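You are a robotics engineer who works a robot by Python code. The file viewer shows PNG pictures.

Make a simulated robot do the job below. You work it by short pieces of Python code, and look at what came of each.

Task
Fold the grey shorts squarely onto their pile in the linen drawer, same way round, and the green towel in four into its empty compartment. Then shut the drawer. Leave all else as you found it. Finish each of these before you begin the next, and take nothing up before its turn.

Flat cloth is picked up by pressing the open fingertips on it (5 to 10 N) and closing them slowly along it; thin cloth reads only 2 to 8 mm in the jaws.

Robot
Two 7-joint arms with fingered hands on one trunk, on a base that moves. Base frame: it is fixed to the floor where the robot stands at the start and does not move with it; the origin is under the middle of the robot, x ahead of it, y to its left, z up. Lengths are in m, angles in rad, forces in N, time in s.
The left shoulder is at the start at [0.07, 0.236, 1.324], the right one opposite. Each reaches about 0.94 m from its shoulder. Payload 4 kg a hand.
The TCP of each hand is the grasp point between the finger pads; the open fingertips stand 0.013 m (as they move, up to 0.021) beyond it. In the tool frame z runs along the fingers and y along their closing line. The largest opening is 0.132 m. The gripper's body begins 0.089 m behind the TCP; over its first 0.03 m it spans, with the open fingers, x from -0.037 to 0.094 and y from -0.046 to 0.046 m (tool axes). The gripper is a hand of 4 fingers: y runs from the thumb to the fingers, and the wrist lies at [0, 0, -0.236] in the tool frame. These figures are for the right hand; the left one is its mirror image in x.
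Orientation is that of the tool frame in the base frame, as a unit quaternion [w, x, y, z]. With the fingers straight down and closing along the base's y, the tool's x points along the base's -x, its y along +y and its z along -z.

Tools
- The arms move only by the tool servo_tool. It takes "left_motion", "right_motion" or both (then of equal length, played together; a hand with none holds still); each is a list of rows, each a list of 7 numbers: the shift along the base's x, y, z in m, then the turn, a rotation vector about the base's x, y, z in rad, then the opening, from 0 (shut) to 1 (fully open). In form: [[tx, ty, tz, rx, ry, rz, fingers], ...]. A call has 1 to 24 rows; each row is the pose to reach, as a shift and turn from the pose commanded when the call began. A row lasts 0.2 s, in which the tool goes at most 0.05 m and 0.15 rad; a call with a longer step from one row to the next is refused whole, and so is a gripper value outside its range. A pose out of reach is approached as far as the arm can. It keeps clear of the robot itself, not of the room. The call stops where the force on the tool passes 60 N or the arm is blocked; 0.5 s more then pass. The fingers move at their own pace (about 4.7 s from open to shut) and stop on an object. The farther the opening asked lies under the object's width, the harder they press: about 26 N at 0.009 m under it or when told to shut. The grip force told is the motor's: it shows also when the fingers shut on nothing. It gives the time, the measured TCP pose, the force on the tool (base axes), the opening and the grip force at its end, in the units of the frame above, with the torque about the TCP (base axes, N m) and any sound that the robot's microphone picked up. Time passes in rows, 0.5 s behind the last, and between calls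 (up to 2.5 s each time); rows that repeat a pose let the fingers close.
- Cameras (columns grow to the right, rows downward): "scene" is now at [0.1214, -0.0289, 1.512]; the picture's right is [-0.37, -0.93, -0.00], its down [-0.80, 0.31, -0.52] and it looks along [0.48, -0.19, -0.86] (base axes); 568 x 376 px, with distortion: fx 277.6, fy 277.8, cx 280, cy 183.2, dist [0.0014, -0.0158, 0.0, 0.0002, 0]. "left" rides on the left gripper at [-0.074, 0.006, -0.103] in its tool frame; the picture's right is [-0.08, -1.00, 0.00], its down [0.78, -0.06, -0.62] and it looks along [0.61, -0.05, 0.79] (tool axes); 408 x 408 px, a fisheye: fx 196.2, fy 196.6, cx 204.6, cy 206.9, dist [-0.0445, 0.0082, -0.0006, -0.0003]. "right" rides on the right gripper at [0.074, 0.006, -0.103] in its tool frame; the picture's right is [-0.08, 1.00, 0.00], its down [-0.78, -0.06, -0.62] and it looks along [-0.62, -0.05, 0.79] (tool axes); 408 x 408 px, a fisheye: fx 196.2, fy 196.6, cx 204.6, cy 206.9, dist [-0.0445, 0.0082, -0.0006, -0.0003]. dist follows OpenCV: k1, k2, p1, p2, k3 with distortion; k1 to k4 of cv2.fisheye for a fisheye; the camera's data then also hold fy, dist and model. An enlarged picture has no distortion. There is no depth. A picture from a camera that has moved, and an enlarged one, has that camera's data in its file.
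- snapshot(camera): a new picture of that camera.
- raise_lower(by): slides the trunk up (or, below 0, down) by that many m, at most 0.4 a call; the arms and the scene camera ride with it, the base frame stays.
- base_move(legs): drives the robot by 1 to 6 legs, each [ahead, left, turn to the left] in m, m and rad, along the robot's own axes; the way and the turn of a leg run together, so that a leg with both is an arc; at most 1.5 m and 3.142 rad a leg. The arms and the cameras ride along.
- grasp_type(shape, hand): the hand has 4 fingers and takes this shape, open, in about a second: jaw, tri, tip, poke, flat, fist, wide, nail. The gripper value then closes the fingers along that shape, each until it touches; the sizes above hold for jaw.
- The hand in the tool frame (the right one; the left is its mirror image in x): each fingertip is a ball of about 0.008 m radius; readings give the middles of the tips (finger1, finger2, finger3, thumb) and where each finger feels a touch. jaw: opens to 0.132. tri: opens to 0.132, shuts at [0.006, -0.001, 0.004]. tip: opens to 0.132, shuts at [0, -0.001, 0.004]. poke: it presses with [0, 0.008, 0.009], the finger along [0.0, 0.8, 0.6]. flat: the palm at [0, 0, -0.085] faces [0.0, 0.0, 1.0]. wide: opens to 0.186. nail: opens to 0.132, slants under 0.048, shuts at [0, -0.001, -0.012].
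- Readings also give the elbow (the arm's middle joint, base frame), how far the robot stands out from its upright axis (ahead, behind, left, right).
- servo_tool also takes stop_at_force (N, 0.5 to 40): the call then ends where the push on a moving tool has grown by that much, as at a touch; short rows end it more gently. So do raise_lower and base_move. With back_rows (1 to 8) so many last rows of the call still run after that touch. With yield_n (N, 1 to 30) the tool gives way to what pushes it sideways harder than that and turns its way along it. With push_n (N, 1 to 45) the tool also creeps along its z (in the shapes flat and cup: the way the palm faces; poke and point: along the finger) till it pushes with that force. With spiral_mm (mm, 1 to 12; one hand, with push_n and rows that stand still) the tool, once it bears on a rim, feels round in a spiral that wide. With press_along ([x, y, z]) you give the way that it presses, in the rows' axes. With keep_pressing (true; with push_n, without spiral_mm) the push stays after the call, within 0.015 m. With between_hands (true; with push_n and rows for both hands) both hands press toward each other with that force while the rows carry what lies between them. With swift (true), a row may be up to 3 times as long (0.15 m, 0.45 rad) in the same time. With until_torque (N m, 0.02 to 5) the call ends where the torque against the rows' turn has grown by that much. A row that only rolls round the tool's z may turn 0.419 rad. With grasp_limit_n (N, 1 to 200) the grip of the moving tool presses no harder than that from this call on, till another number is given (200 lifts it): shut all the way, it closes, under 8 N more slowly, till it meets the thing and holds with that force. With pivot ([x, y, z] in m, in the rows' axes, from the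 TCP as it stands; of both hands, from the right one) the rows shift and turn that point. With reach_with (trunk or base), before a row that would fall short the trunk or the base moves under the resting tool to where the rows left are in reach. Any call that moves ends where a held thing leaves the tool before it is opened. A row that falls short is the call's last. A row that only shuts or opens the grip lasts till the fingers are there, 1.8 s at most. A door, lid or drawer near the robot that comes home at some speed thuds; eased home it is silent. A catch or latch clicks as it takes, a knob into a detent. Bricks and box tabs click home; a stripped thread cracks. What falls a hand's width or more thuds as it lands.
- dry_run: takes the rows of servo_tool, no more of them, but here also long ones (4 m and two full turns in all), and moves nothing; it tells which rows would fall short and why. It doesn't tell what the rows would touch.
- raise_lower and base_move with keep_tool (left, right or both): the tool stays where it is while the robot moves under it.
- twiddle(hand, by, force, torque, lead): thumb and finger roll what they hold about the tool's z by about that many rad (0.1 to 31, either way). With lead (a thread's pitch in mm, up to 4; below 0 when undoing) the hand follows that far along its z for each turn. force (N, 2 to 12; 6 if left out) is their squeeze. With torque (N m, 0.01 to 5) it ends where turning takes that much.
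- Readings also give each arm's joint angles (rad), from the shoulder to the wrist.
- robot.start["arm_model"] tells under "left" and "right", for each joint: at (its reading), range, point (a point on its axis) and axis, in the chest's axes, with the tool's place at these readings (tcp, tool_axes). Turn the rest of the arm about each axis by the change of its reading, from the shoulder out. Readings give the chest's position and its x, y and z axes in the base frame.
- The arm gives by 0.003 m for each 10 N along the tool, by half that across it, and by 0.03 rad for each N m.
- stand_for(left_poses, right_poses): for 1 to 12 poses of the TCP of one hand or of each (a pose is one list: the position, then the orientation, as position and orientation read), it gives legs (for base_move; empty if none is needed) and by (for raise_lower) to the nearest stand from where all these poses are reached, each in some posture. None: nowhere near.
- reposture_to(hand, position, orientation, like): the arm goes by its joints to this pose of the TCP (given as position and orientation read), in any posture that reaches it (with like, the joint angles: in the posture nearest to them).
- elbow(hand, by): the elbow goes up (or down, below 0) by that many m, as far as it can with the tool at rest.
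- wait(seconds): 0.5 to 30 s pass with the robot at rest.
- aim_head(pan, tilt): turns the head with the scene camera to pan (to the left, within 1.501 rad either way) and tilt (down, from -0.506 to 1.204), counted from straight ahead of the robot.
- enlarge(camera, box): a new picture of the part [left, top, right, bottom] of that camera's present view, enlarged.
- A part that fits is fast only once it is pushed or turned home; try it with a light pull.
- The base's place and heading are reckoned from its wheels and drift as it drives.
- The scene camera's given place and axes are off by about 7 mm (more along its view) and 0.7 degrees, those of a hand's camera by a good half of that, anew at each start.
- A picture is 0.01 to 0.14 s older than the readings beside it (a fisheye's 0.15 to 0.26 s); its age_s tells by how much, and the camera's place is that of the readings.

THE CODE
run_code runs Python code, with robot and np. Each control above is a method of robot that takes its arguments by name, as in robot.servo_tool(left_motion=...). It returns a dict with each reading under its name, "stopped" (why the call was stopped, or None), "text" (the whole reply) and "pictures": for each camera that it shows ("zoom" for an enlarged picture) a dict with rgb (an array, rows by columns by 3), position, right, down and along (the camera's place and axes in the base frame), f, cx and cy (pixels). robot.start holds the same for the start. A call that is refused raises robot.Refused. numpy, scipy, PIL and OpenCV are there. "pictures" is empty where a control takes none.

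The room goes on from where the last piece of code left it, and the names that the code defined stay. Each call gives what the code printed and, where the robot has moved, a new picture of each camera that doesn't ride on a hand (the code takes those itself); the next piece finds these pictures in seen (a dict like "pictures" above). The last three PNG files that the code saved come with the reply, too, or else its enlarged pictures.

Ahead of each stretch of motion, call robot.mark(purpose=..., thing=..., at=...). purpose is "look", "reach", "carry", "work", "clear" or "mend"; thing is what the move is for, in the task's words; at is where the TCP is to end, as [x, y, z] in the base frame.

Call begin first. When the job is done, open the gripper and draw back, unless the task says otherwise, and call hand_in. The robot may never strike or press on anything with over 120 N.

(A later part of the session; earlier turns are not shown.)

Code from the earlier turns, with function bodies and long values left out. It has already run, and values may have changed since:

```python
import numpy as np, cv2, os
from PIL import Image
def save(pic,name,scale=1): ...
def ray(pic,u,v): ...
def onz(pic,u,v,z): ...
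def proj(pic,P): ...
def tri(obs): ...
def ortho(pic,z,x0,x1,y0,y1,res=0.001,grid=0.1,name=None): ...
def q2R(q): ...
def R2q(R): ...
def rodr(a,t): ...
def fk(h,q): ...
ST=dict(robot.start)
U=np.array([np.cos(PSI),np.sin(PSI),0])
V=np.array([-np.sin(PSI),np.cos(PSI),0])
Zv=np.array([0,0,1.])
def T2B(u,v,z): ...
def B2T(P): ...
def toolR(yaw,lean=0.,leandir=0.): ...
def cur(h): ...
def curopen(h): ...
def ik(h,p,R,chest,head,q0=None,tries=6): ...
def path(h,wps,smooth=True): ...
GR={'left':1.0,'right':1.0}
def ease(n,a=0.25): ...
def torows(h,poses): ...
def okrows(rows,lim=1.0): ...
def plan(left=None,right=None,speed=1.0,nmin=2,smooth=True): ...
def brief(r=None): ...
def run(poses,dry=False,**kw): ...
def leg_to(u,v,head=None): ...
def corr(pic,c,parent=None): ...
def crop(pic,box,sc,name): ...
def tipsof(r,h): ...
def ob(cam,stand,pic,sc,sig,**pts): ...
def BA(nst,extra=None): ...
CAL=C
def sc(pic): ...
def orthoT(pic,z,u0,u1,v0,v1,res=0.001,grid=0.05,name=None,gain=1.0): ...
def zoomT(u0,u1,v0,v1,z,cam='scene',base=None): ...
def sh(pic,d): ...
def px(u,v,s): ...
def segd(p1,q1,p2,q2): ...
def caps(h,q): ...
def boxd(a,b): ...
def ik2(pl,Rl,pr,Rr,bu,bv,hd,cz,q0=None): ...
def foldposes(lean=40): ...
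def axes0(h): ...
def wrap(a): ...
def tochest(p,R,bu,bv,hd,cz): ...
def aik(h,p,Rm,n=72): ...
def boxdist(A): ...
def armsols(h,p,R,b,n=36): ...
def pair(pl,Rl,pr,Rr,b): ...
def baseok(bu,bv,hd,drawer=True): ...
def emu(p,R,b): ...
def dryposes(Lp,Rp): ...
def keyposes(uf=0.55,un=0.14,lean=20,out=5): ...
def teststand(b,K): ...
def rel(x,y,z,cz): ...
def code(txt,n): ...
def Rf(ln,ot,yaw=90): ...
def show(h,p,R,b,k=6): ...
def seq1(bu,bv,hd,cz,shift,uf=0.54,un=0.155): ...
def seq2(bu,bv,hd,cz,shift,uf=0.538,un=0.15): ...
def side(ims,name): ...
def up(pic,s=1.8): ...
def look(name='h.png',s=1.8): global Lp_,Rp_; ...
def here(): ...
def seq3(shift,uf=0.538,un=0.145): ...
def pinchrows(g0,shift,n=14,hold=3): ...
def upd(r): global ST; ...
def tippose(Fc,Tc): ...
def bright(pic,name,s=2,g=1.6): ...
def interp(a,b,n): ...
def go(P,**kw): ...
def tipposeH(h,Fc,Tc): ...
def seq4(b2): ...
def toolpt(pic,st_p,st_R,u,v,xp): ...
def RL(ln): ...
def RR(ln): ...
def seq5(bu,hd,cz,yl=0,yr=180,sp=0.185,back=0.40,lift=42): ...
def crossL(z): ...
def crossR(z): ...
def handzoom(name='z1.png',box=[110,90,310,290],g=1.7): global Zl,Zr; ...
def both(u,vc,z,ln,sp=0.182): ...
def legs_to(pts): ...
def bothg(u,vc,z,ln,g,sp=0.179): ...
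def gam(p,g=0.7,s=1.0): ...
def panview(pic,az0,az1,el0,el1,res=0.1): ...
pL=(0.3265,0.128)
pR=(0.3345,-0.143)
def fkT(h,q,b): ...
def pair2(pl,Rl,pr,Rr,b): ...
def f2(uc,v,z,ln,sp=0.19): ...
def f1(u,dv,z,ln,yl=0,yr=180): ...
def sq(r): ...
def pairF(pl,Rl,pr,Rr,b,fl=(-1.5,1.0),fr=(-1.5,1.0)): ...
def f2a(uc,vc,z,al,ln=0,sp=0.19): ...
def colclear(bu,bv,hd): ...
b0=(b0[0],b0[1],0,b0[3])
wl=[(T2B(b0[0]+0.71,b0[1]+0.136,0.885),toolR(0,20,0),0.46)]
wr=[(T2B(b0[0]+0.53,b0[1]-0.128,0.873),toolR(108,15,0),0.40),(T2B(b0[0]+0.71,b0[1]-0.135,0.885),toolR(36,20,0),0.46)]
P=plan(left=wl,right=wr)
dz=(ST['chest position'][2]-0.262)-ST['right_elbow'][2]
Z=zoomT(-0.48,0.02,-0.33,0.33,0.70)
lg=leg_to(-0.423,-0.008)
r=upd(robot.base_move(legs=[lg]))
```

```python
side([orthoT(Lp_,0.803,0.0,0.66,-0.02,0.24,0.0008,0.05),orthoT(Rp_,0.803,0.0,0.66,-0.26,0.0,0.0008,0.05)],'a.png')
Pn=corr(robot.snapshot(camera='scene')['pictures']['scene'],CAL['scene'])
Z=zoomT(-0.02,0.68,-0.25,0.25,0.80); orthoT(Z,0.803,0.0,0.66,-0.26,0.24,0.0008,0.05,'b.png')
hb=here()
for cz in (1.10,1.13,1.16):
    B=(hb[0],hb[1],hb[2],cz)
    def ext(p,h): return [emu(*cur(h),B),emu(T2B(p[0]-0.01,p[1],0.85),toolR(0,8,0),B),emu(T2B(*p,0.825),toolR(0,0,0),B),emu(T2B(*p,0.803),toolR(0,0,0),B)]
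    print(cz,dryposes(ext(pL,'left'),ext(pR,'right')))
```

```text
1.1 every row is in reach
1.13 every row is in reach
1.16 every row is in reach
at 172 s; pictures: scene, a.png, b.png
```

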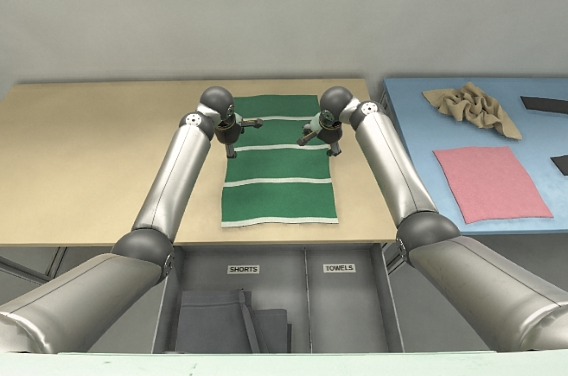

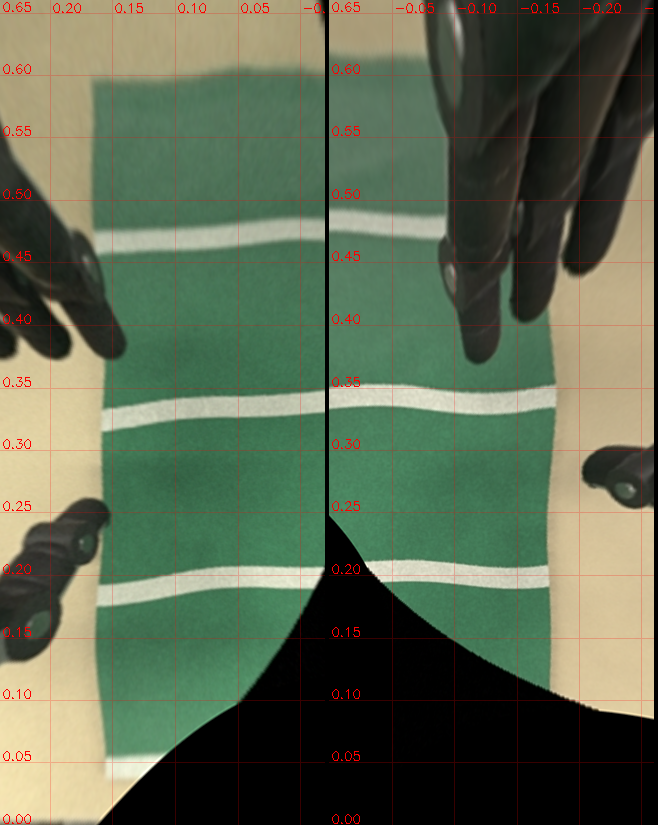

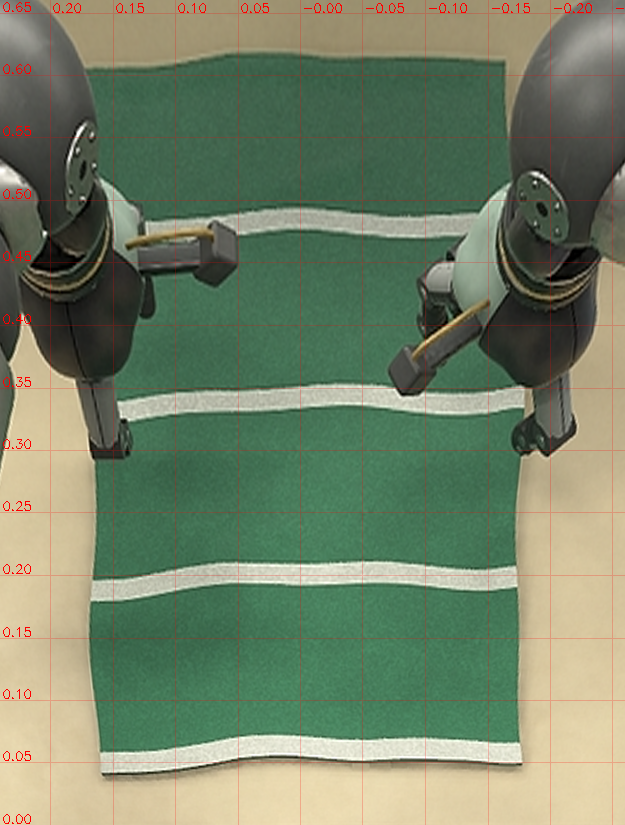

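```python
pL=(0.318,0.123); pR=(0.331,-0.147)
robot.mark(purpose='reach',thing='green towel',at=T2B(*pR,0.812).tolist())
r=upd(robot.raise_lower(by=float(1.16-ST['chest position'][2]),keep_tool='both')); print(r['stopped'],here())
P=plan(left=[(T2B(pL[0]-0.006,pL[1],0.85),toolR(0,6,0),0.46),(T2B(*pL,0.823),toolR(0,0,0),0.46)],
       right=[(T2B(pR[0]-0.008,pR[1],0.85),toolR(8,6,0),0.46),(T2B(*pR,0.823),toolR(0,0,0),0.46)],speed=0.7)
r=go(P); brief(r)
for h in ('left','right'): print(h,[B2T(t) for t in tipsof(ST,h)])
look()
```

```text
None (np.float64(-0.42708443341235935), np.float64(-0.008420613804469507), np.float64(-0.42247958842310085), 1.1597)
t 178.0 stopped: None base [0.1379, -0.1609, -0.147] chest z 1.1597
  left T [0.3177 0.1224 0.8224] F [-0.1, -0.1, -0.2] w 0.0593 gf 0.1 q [1.068, -0.122, -0.009, 0.698, -0.272, -1.77, 0.389] elb [-0.04  0.18  1.02]
  right T [ 0.3324 -0.1478  0.822 ] F [-0.1, 0.0, 0.2] w 0.0593 gf 0.0 q [1.206, -0.105, -0.016, 0.438, -0.344, -1.644, 0.44] elb [-0.02 -0.21  1.07]
  > left joints allow a turn about the tool's z of: [3.84, -3.491]
  > right joints allow a turn about the tool's z of: [3.142, -3.491]
left [array([0.3558, 0.1002, 0.8184]), array([0.3552, 0.1224, 0.818 ]), array([0.3556, 0.1447, 0.8177]), array([0.2783, 0.122 , 0.8185])]
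right [array([ 0.3705, -0.1248,  0.8176]), array([ 0.3706, -0.1473,  0.8174]), array([ 0.3701, -0.1703,  0.8169]), array([ 0.293 , -0.1482,  0.8173])]
at 178 s; pictures: scene, h.png
```

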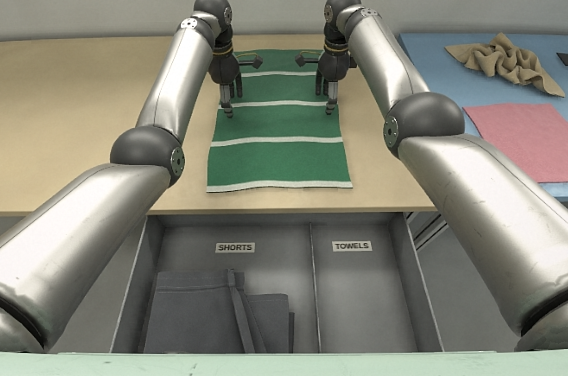

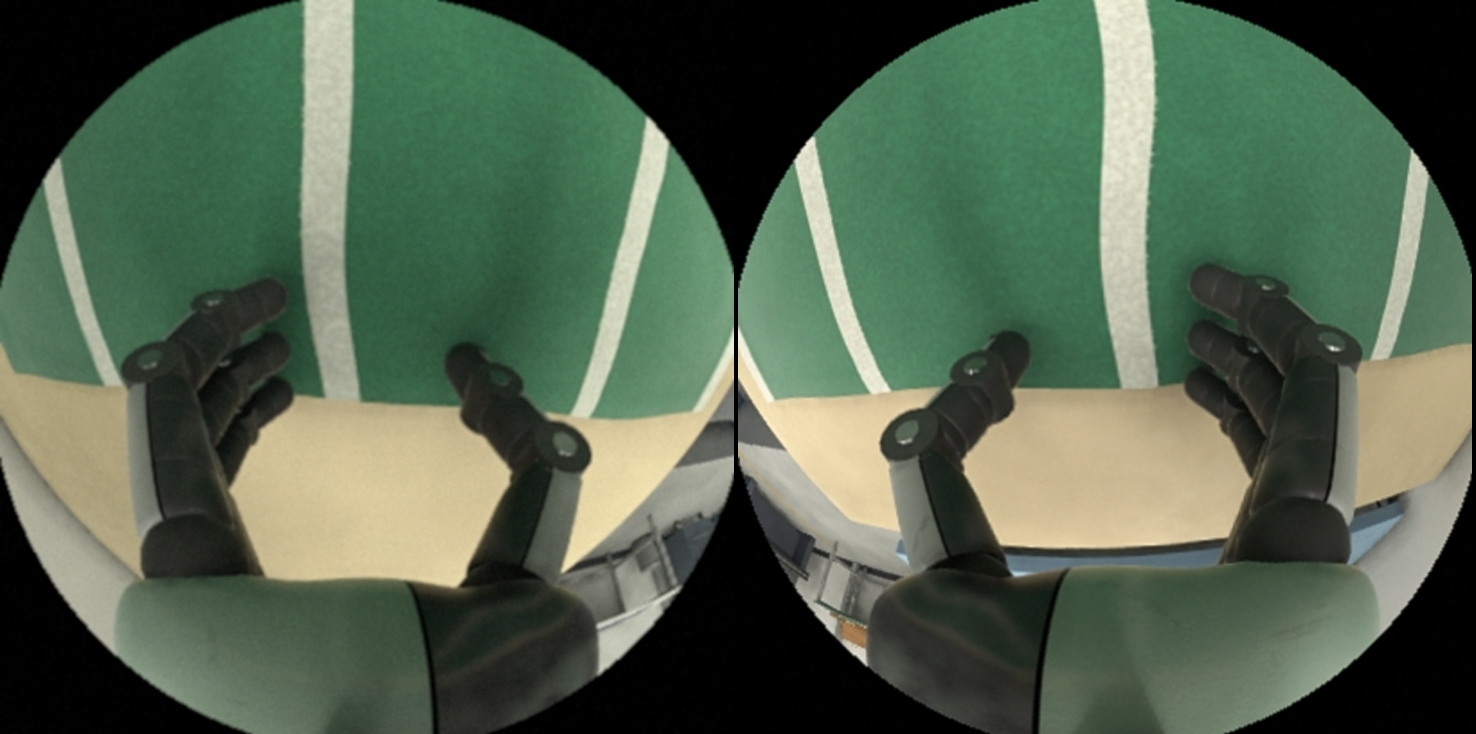

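```python
def overl(pic,h,z,u0,u1,v0,v1,res=0.0003):
    im=orthoT(pic,z,u0,u1,v0,v1,res,0.02)
    for t in tipsof(ST,h):
        t=B2T(t); cv2.circle(im,(int((v1-t[1])/res),int((u1-t[0])/res)),5,(255,255,0),-1)
    t=B2T(cur(h)[0]); cv2.circle(im,(int((v1-t[1])/res),int((u1-t[0])/res)),5,(0,0,255),-1)
    return im
side([overl(Lp_,'left',0.803,0.24,0.42,0.04,0.20),overl(Rp_,'right',0.803,0.24,0.42,-0.22,-0.06)],'a.png')
F0={h:(np.array(ST[h+'_wrist_force']),np.array(ST[h+'_ft_torque'])) for h in ('left','right')}
print(F0)
```

```text
{'left': (array([-0.1, -0.1, -0.2]), array([ 0.02, -0.03,  0.01])), 'right': (array([-0.1,  0. ,  0.2]), array([-0.01, -0.02,  0.01]))}
at 178 s; pictures: a.png
```

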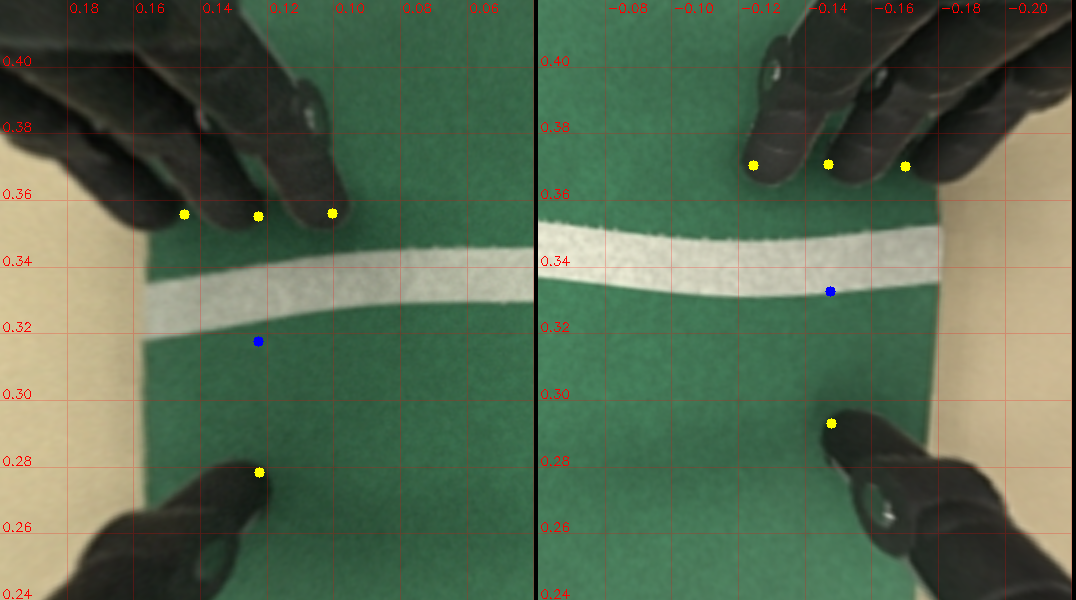

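```python
def rowsT(du,dv,dz,g,n=3,hold=3,rv=(0,0,0)):
    s=U*du+V*dv+Zv*dz; rv=np.array(rv,float)
    R_=[[*map(float,s*i/n),*map(float,rv*i/n),g] for i in range(1,n+1)]
    return R_+[R_[-1]]*hold
r=upd(robot.servo_tool(left_motion=rowsT(0.005,-0.001,-0.006,0.46,2,5),right_motion=rowsT(-0.0005,0.001,-0.006,0.46,2,5),push_n=8)); brief(r)
def load(h):
    F=np.array(ST[h+'_wrist_force'])-F0[h][0]; T=np.array(ST[h+'_ft_torque'])-F0[h][1]
    return 'Fz %.1f  Fu %.1f Fv %.1f centre du %.4f dv %.4f'%(F[2],F@U,F@V,-(T@V)/F[2],(T@U)/F[2])
for h in ('left','right'): print(h,load(h),[B2T(t)[2] for t in tipsof(ST,h)])
```

```text
t 179.7 stopped: None base [0.1379, -0.1609, -0.147] chest z 1.1596
  left T [0.3231 0.1219 0.8106] F [-1.7, 0.7, 8.5] w 0.0604 gf 0.1 q [1.115, -0.117, -0.026, 0.574, -0.25, -1.695, 0.374] elb [-0.03  0.18  1.04]
  right T [ 0.3328 -0.1465  0.8146] F [-1.1, -0.9, 8.7] w 0.06 gf 0.0 q [1.215, -0.106, -0.031, 0.398, -0.321, -1.604, 0.424] elb [-0.02 -0.21  1.07]
  > left joints allow a turn about the tool's z of: [3.665, -3.316]
  > right joints allow a turn about the tool's z of: [3.142, -3.491]
left Fz 8.7  Fu -1.7 Fv 0.6 centre du -0.0034 dv -0.0005 [np.float64(0.8065164404708818), np.float64(0.8060491252452093), np.float64(0.8057834055546779), np.float64(0.8070479618383348)]
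right Fz 8.5  Fu -0.9 Fv -1.0 centre du 0.0161 dv -0.0049 [np.float64(0.8105908322243873), np.float64(0.8103380264327399), np.float64(0.8098782212339745), np.float64(0.8112358029752079)]
at 180 s; pictures: scene
```

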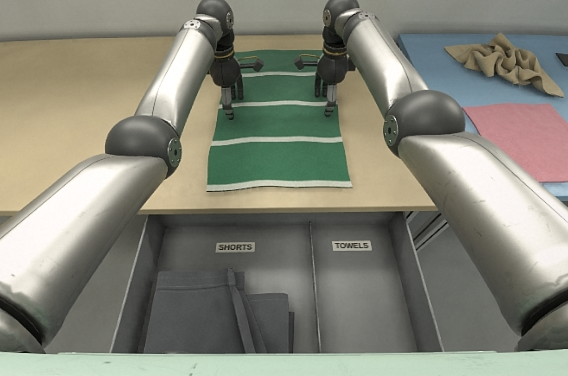

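```python
rl=pinchrows(0.46,[0,0,0],14,4); rr=pinchrows(0.46,[0,0,0],14,4)
tv=(-V*0.012)
rl=[[0,0,0,0,0,0,0.46]]+rl
rr=[[0,0,0,*map(float,tv),0.46]]+[[*x[:3],*map(float,tv),x[6]] for x in rr]
r=upd(robot.servo_tool(left_motion=rl,right_motion=rr,push_n=8,grasp_limit_n=14)); GR['left']=GR['right']=0.; brief(r)
for h in ('left','right'): print(h,load(h))
look()
```

```text
t 184.2 stopped: None base [0.1379, -0.1609, -0.147] chest z 1.1598
  left T [0.3245 0.1214 0.8096] F [0.9, -0.7, 8.2] w 0.0141 gf 13.6 q [1.114, -0.119, -0.028, 0.574, -0.25, -1.688, 0.374] elb [-0.03  0.18  1.04]
  right T [ 0.3335 -0.1459  0.8133] F [1.1, 0.8, 7.8] w 0.0118 gf 13.7 q [1.197, -0.105, -0.031, 0.429, -0.335, -1.609, 0.436] elb [-0.03 -0.21  1.06]
  > left joints allow a turn about the tool's z of: [3.665, -3.316]
  > right joints allow a turn about the tool's z of: [3.316, -3.491]
left Fz 8.4  Fu 1.1 Fv -0.5 centre du 0.0078 dv 0.0047
right Fz 7.6  Fu 1.1 Fv 1.0 centre du 0.0011 dv 0.0015
at 184 s; pictures: scene, h.png
```

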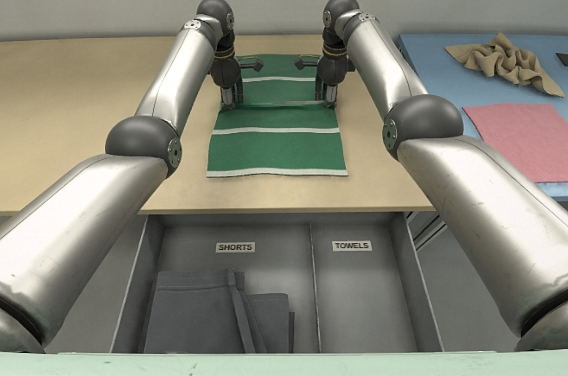

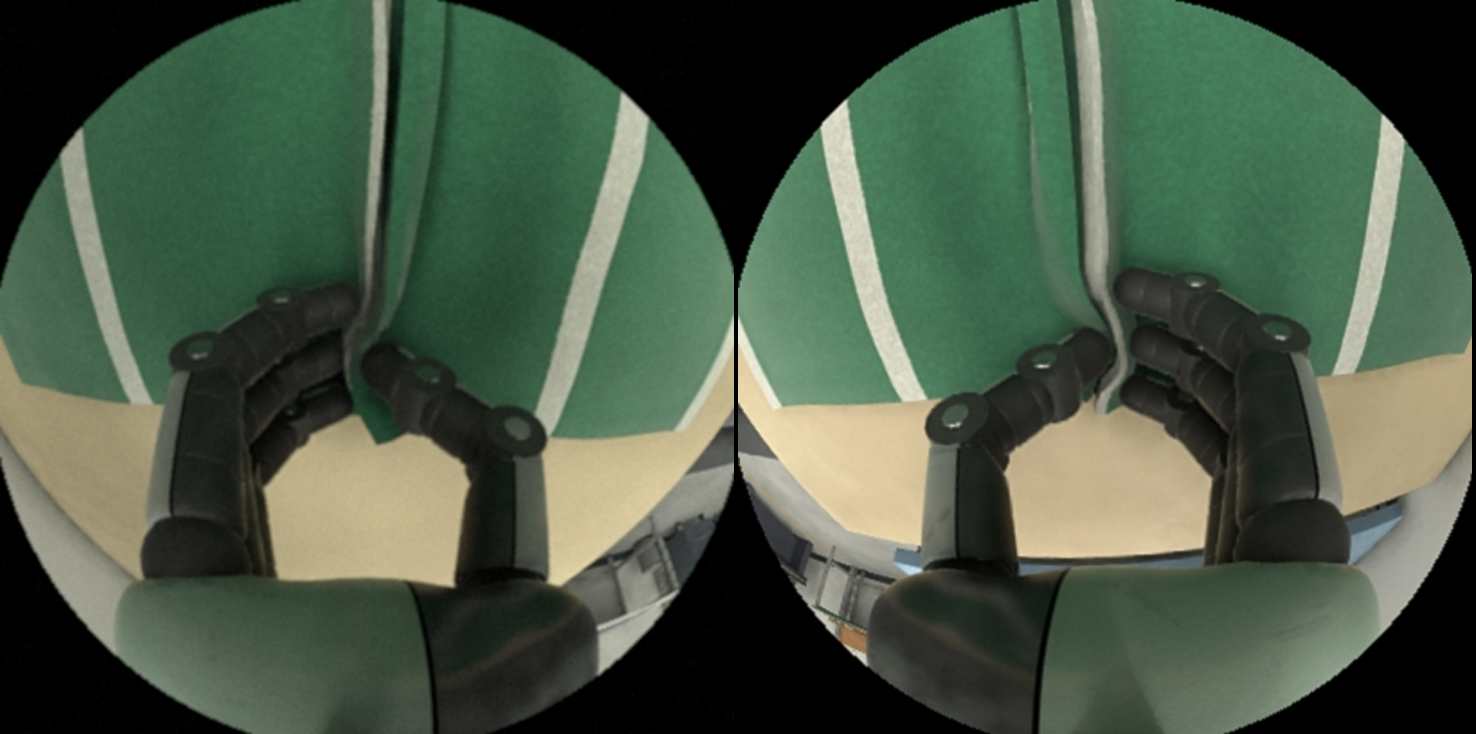

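```python
ZL=corr(robot.enlarge(camera='left',box=[150,110,270,270])['pictures']['zoom'],CAL['left'])
ZR=corr(robot.enlarge(camera='right',box=[140,110,260,270])['pictures']['zoom'],CAL['right'])
side([gam(ZL,0.7,1.8),gam(ZR,0.7,1.8)],'a.png')
Z=zoomT(0.02,0.66,-0.22,0.22,0.80); orthoT(Z,0.803,0.0,0.66,-0.26,0.24,0.0008,0.05,'b.png')
Image.fromarray(gam(Z,0.8,2)).save('c.png')
```

```text
at 184 s; pictures: a.png, b.png, c.png
```

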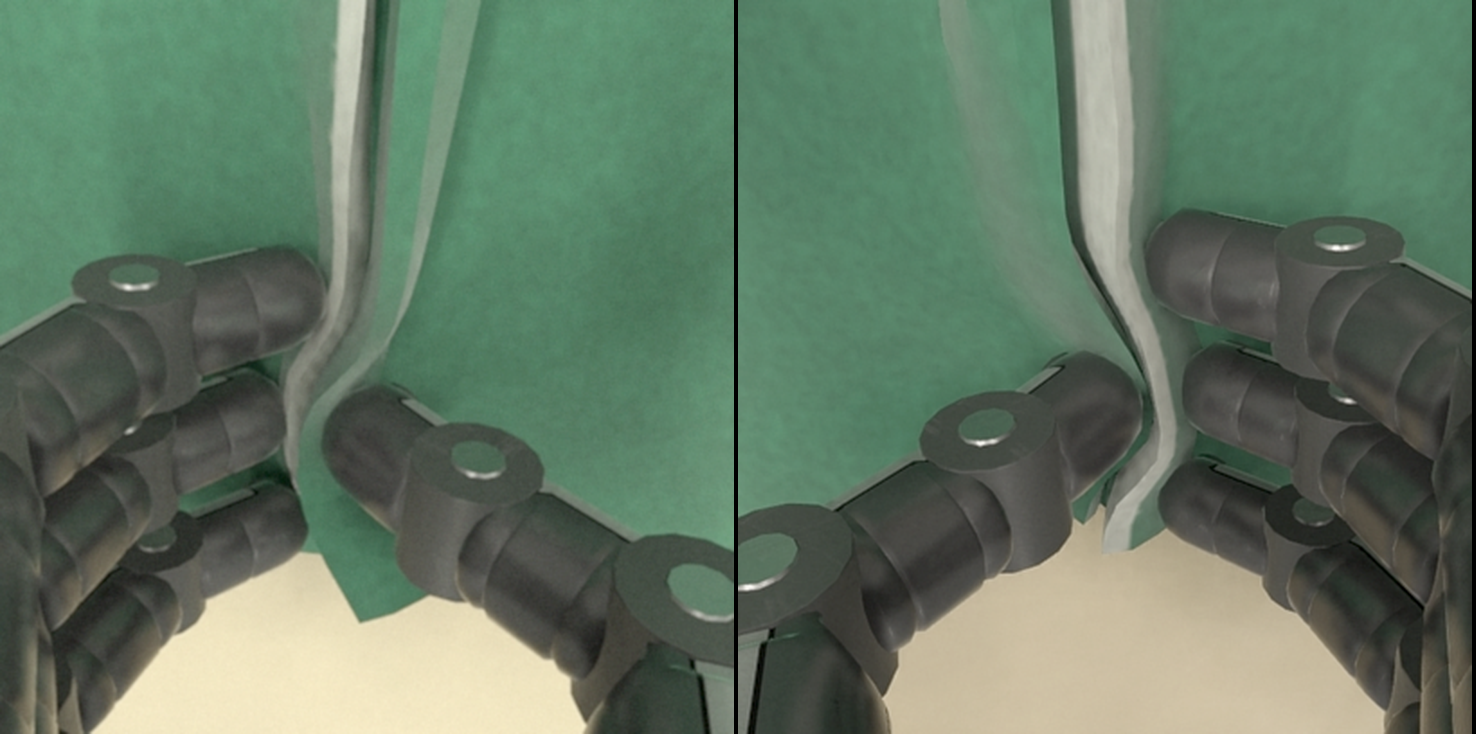

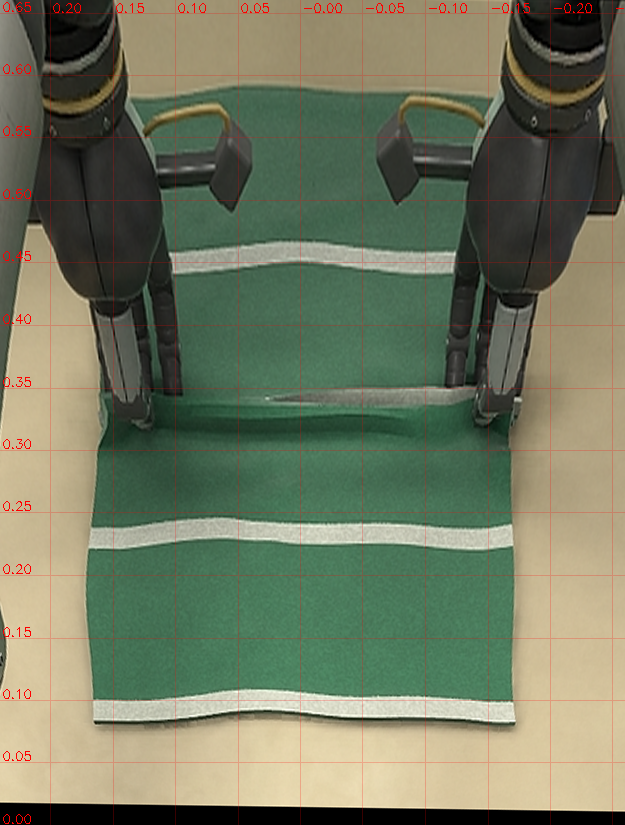

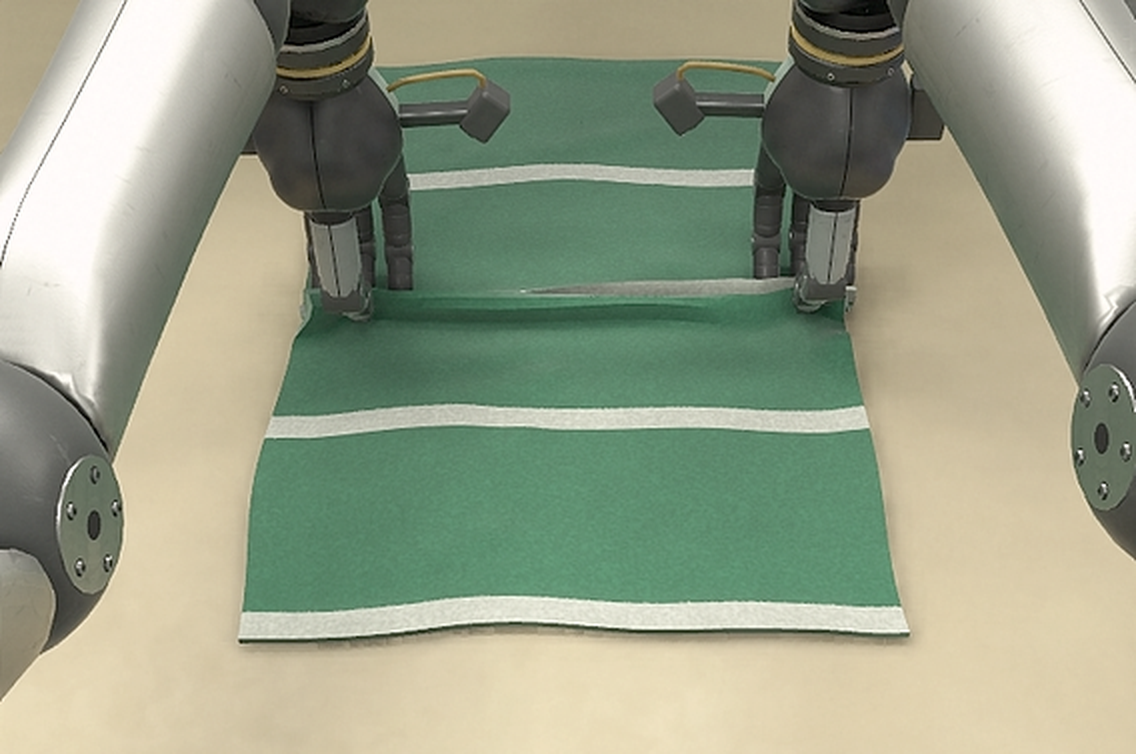

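```python
robot.mark(purpose='work',thing='green towel, first fold',at=T2B(0.045,-0.146,0.826).tolist())
r=upd(robot.raise_lower(by=0.278)); brief(r)
look()
Z=zoomT(0.2,0.45,-0.25,0.25,0.9); 
Image.fromarray(gam(corr(robot.enlarge(camera='scene',box=[170,20,390,200])['pictures']['zoom'],CAL['scene']),0.8,2)).save('c.png')
```

```text
t 188.4 stopped: None base [0.1379, -0.1609, -0.147] chest z 1.4376
  left T [0.3245 0.1216 1.0822] F [-0.2, -1.8, -0.3] w 0.008 gf 13.8 q [1.101, -0.119, -0.028, 0.59, -0.246, -1.696, 0.372] elb [-0.03  0.18  1.31]
  right T [ 0.3336 -0.1456  1.0845] F [0.4, 1.5, -0.5] w 0.0091 gf 13.1 q [1.183, -0.106, -0.031, 0.44, -0.326, -1.614, 0.429] elb [-0.03 -0.21  1.34]
at 191 s; pictures: scene, h.png, c.png
```

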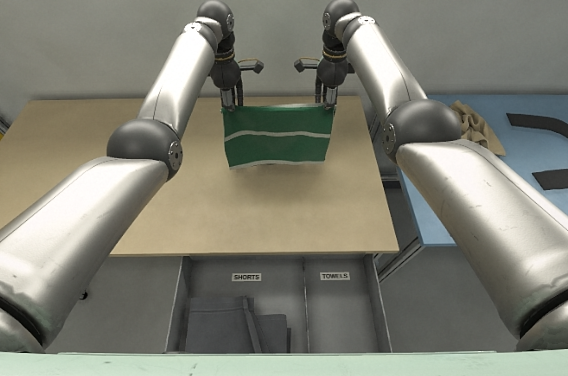

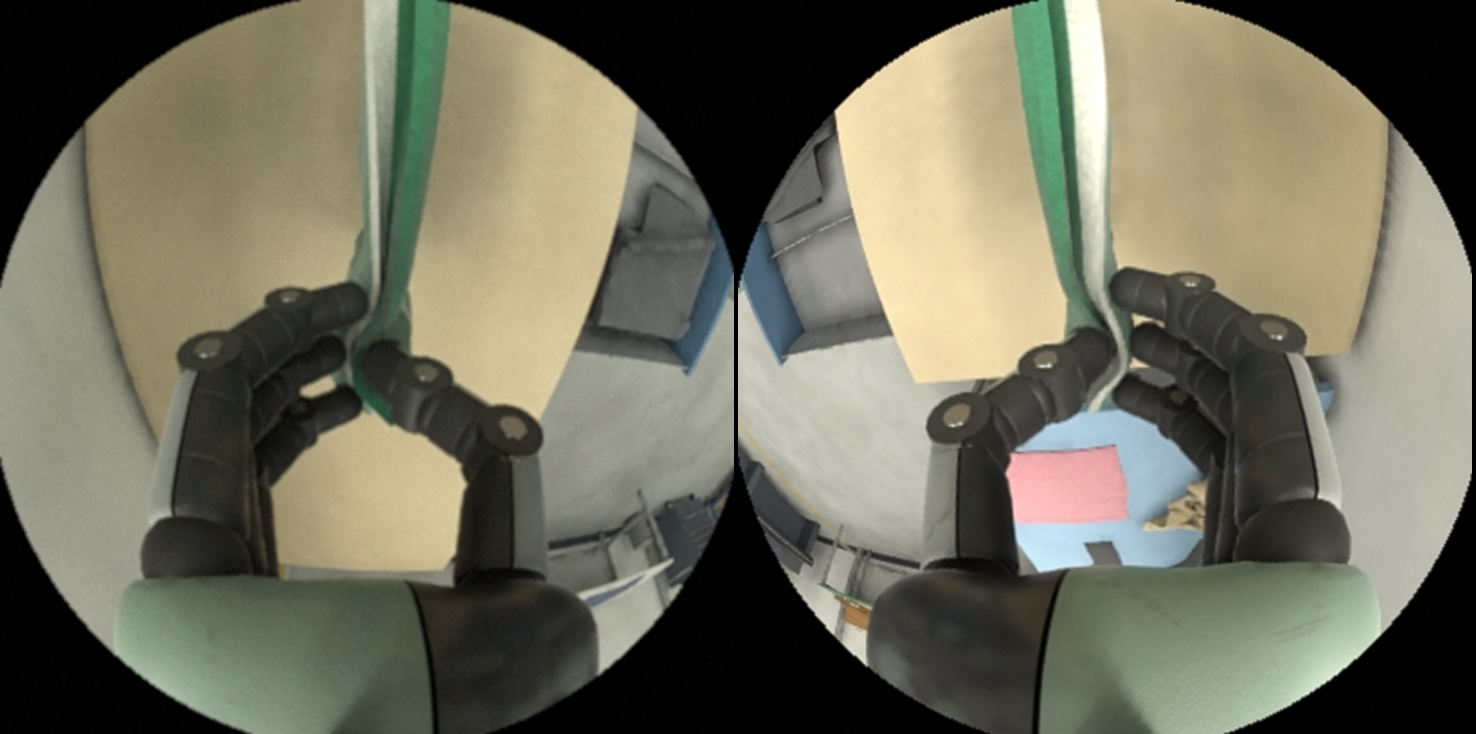

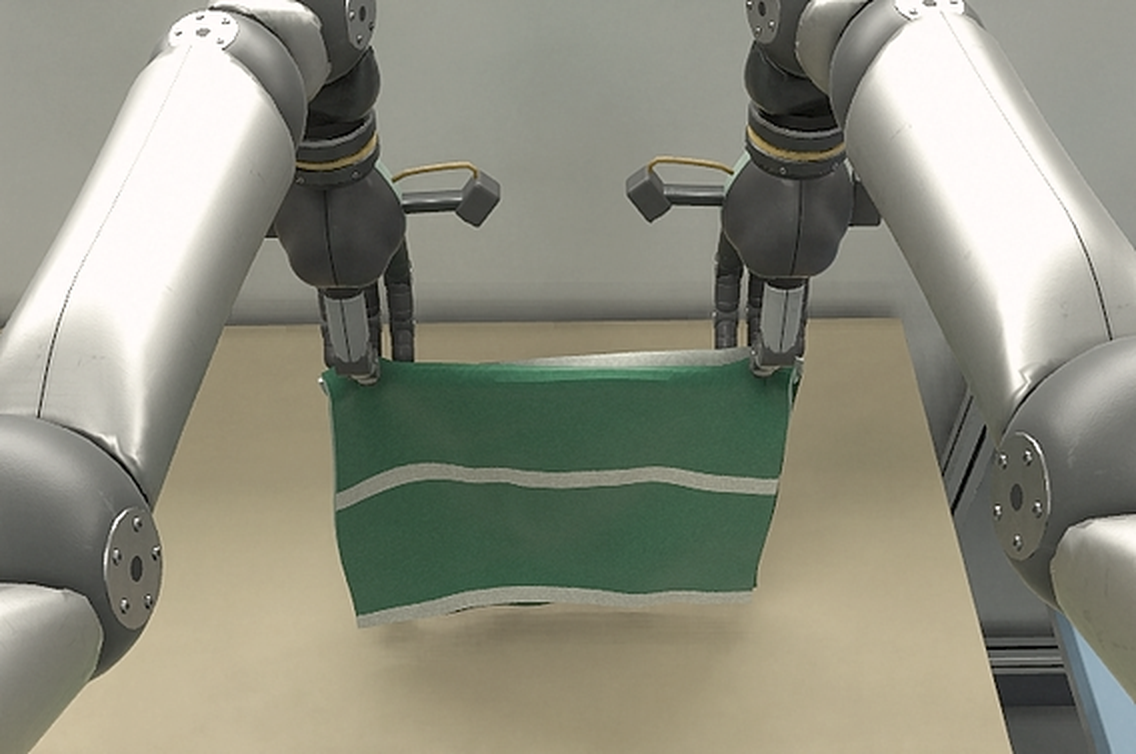

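```python
def w1(u,z,ln,sk,g=0.,dzr=0.003): return (T2B(u-sk,0.1215,z),toolR(0,ln,0),g),(T2B(u+sk,-0.145,z+dzr),toolR(0,ln,0),g)
W=[w1(0.297,1.060,5,0.004),w1(0.245,1.022,14,0.003),w1(0.15,0.932,27,0.002),w1(0.072,0.85,36,0.001),w1(0.042,0.824,38,0.0)]
P=plan(left=[w[0] for w in W],right=[w[1] for w in W],speed=0.45)
d=run(P,dry=True)
if 'every row' in d['text']:
    r=go(P); brief(r); look()
    Z=zoomT(-0.05,0.45,-0.25,0.25,0.80); orthoT(Z,0.806,-0.05,0.45,-0.28,0.26,0.0007,0.05,'b.png')
```

```text
22 rows; dry: every row is in reach
left fingertips at the last pose, as now bent (base frame): [[0.624, -0.121, 0.828], [0.634, -0.1, 0.83], [0.629, -0.076, 0.828], [0.614, -0.097, 0.821]]
right fingertips at the last pose, as now bent (base frame): [[0.593, -0.341, 0.832], [0.594, -0.364, 0.834], [0.583, -0.386, 0.831], [0.574, -0.361, 0.823]]
t 195.4 stopped: None base [0.1379, -0.1609, -0.147] chest z 1.4381
  left T [0.0392 0.1213 0.8252] F [-0.7, -2.9, -0.2] w 0.0046 gf 13.9 q [0.087, 0.545, -1.089, 1.719, 0.496, -0.932, 0.742] elb [-0.31  0.38  1.13]
  right T [ 0.0376 -0.1455  0.8286] F [1.0, 2.6, 0.6] w 0.0068 gf 14.0 q [0.169, 0.606, -1.197, 1.735, 0.471, -0.953, 0.855] elb [-0.3  -0.42  1.14]
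  > left joints allow a turn about the tool's z of: [5.76, -2.618]
  > right joints allow a turn about the tool's z of: [2.967, -5.76]
at 195 s; pictures: scene, h.png, b.png
```

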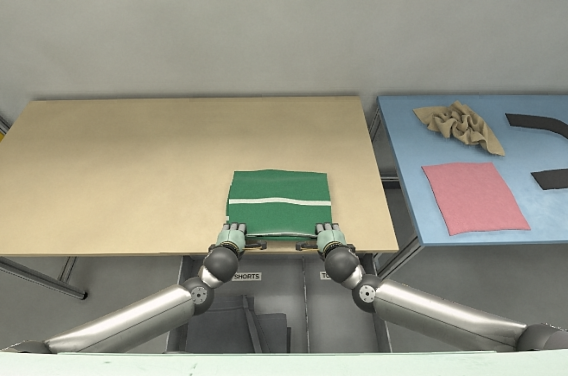

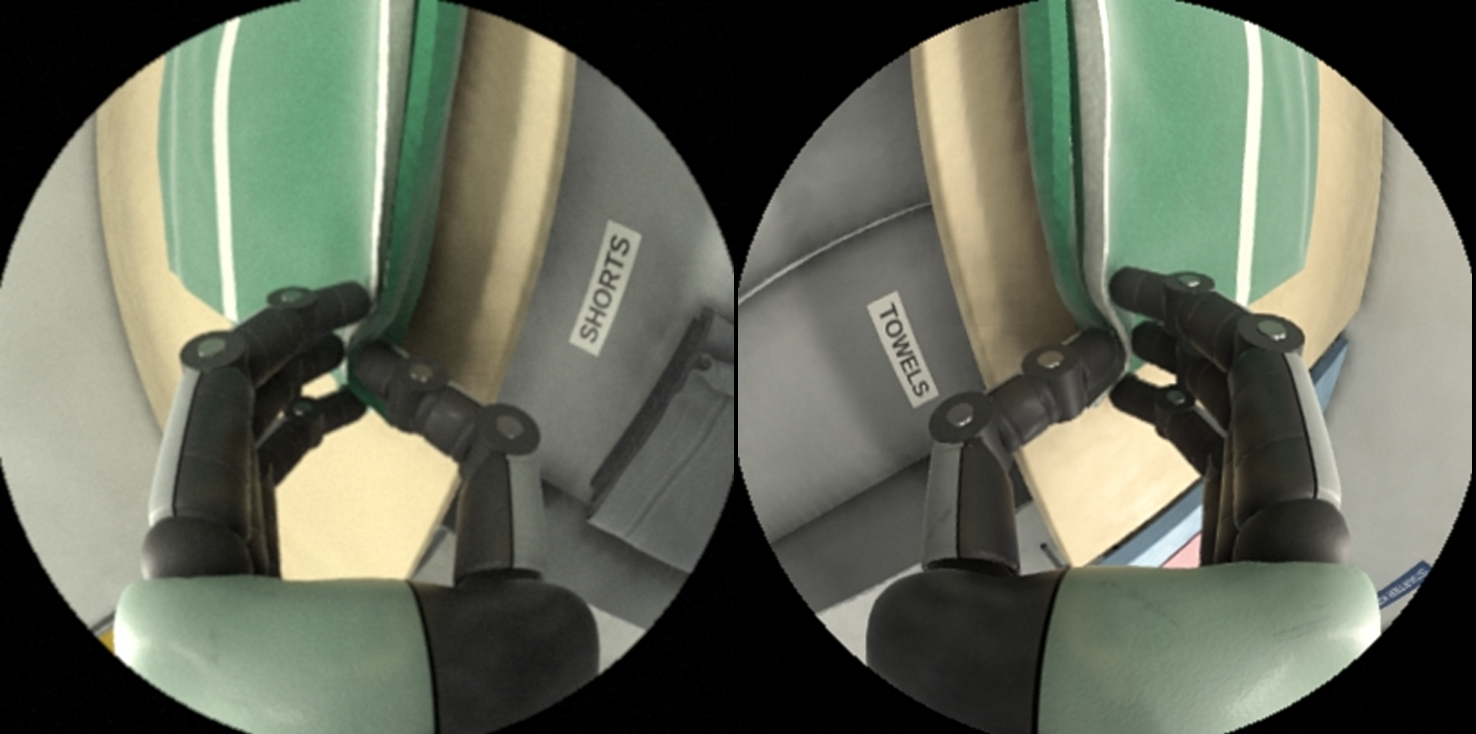

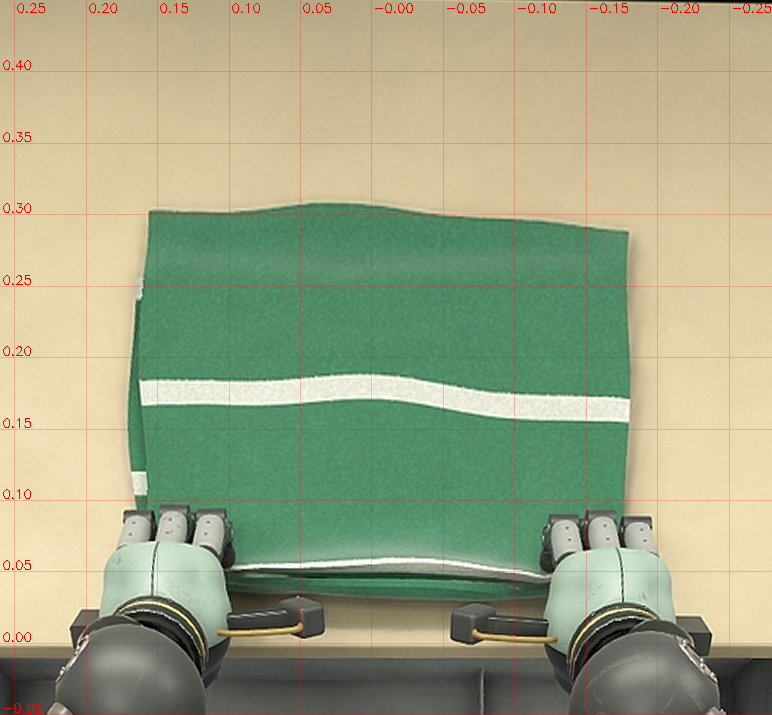

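```python
Z1=zoomT(0.0,0.33,0.08,0.22,0.805); Z2=zoomT(0.0,0.33,-0.22,-0.08,0.805)
side([orthoT(Z1,0.803,0.0,0.34,0.08,0.22,0.0004,0.02),orthoT(Z2,0.803,0.0,0.34,-0.22,-0.08,0.0004,0.02)],'a.png')
ZL=corr(robot.enlarge(camera='left',box=[80,20,290,250])['pictures']['zoom'],CAL['left'])
ZR=corr(robot.enlarge(camera='right',box=[120,20,330,250])['pictures']['zoom'],CAL['right'])
side([gam(ZL,0.8,1.8),gam(ZR,0.8,1.8)],'b.png')
Z3=zoomT(-0.02,0.12,-0.2,0.2,0.81); Image.fromarray(gam(Z3,0.8,2.2)).save('c.png')
```

```text
at 195 s; pictures: a.png, b.png, c.png
```

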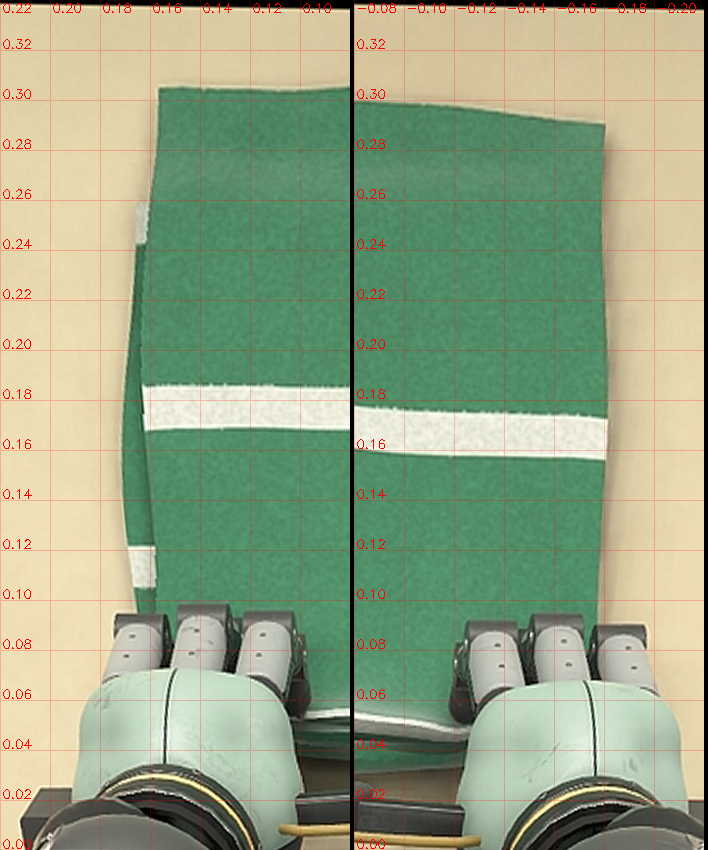

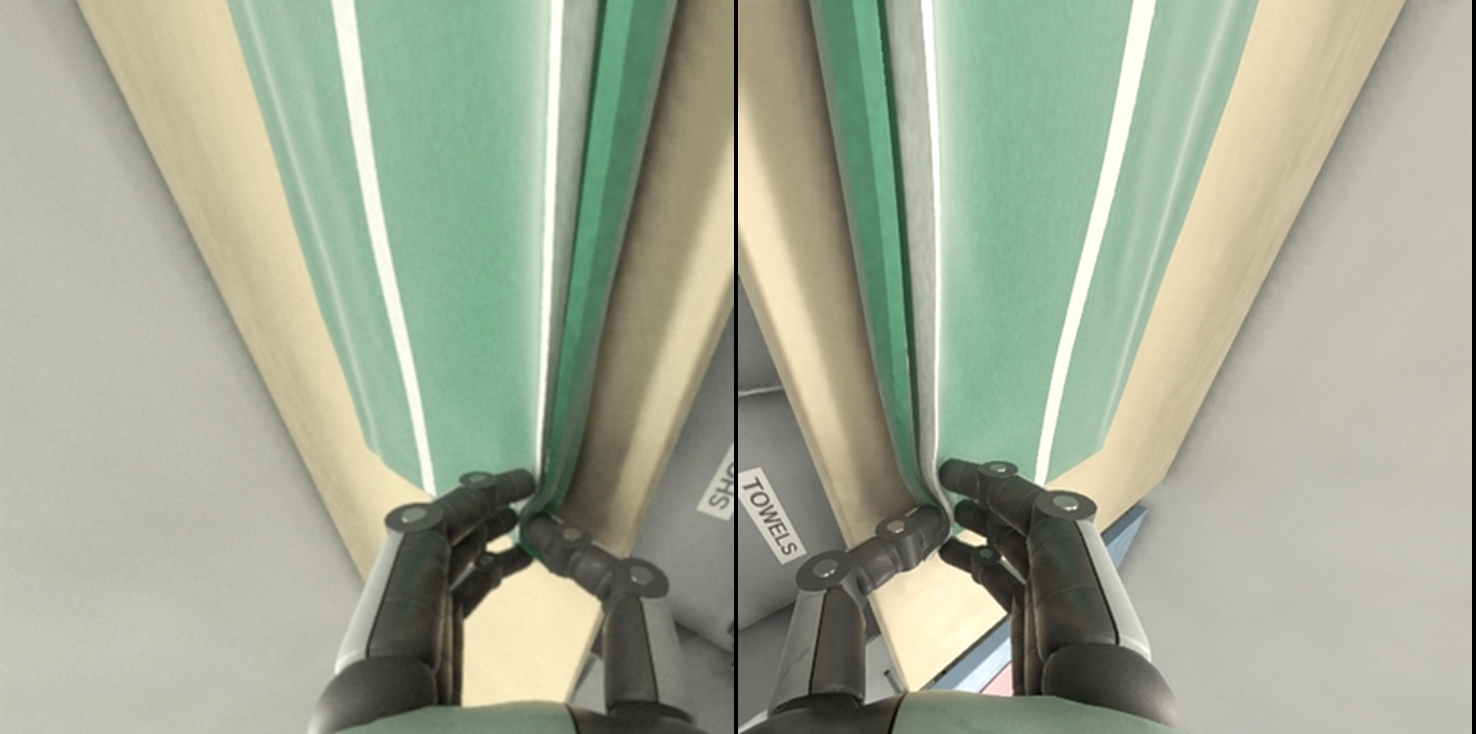

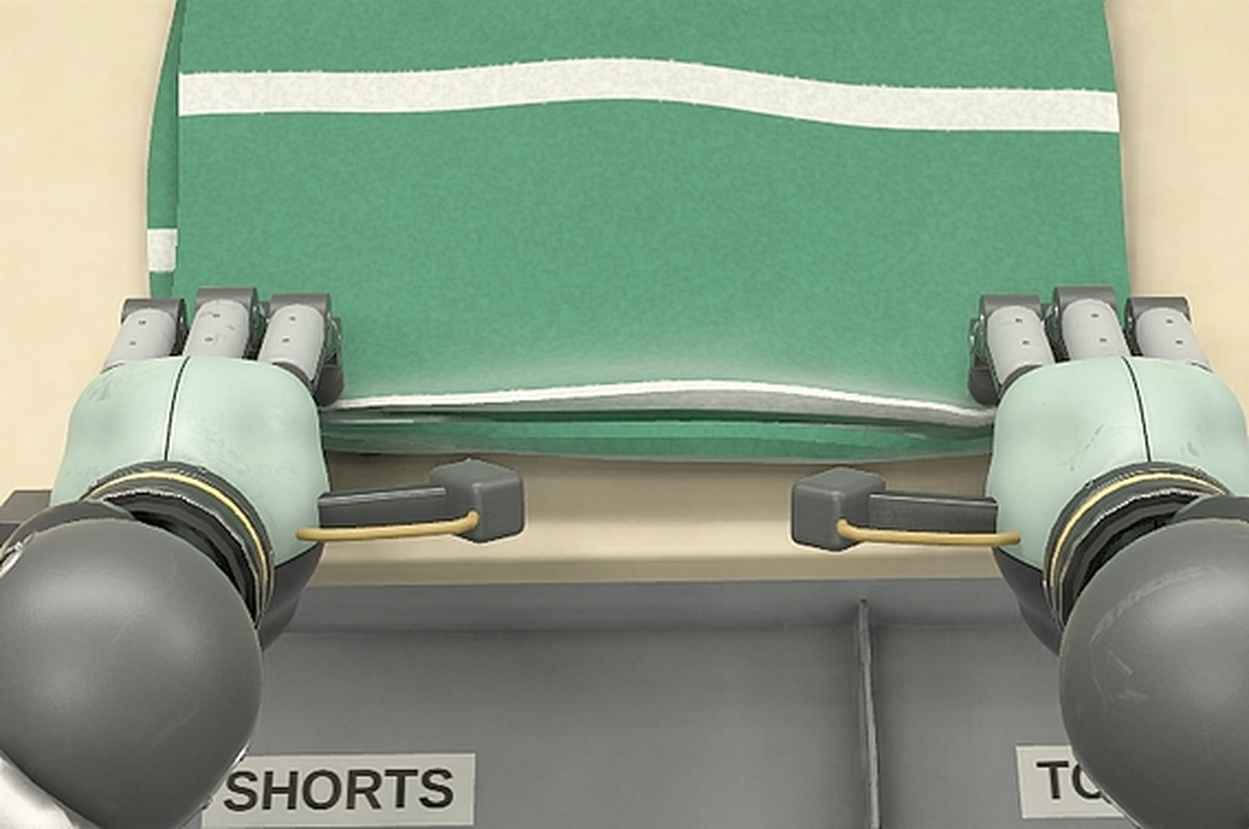

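```python
def w1(u,z,ln,sk=0,g=0.,dzr=0.003,vl=0.121,vr=-0.1445): return (T2B(u-sk,vl,z),toolR(0,ln,0),g),(T2B(u+sk,vr,z+dzr),toolR(0,ln,0),g)
a=w1(0.012,0.829,44,0.001)
P={'left':interp((*cur('left'),0.),a[0],2),'right':interp((*cur('right'),0.),a[1],2)}
r=go(P); brief(r)
def towelview(name='b.png',u0=-0.05,u1=0.36):
    Z=zoomT(u0,u1,-0.22,0.22,0.80); orthoT(Z,0.805,u0,u1,-0.23,0.23,0.0005,0.02,name); return Z
Z=towelview(); look()
```

```text
t 196.3 stopped: None base [0.1379, -0.1609, -0.147] chest z 1.4383
  left T [0.0107 0.1211 0.8292] F [-0.2, -2.7, -0.8] w 0.0046 gf 14.3 q [0.054, 0.557, -1.222, 1.731, 0.778, -0.82, 0.613] elb [-0.33  0.39  1.13]
  right T [ 0.0134 -0.1447  0.8319] F [0.4, 1.9, 0.4] w 0.0068 gf 14.2 q [0.166, 0.616, -1.354, 1.742, 0.759, -0.869, 0.74] elb [-0.3  -0.42  1.14]
  > left joints allow a turn about the tool's z of: [5.236, -3.142]
  > right joints allow a turn about the tool's z of: [3.142, -5.236]
at 196 s; pictures: scene, b.png, h.png
```

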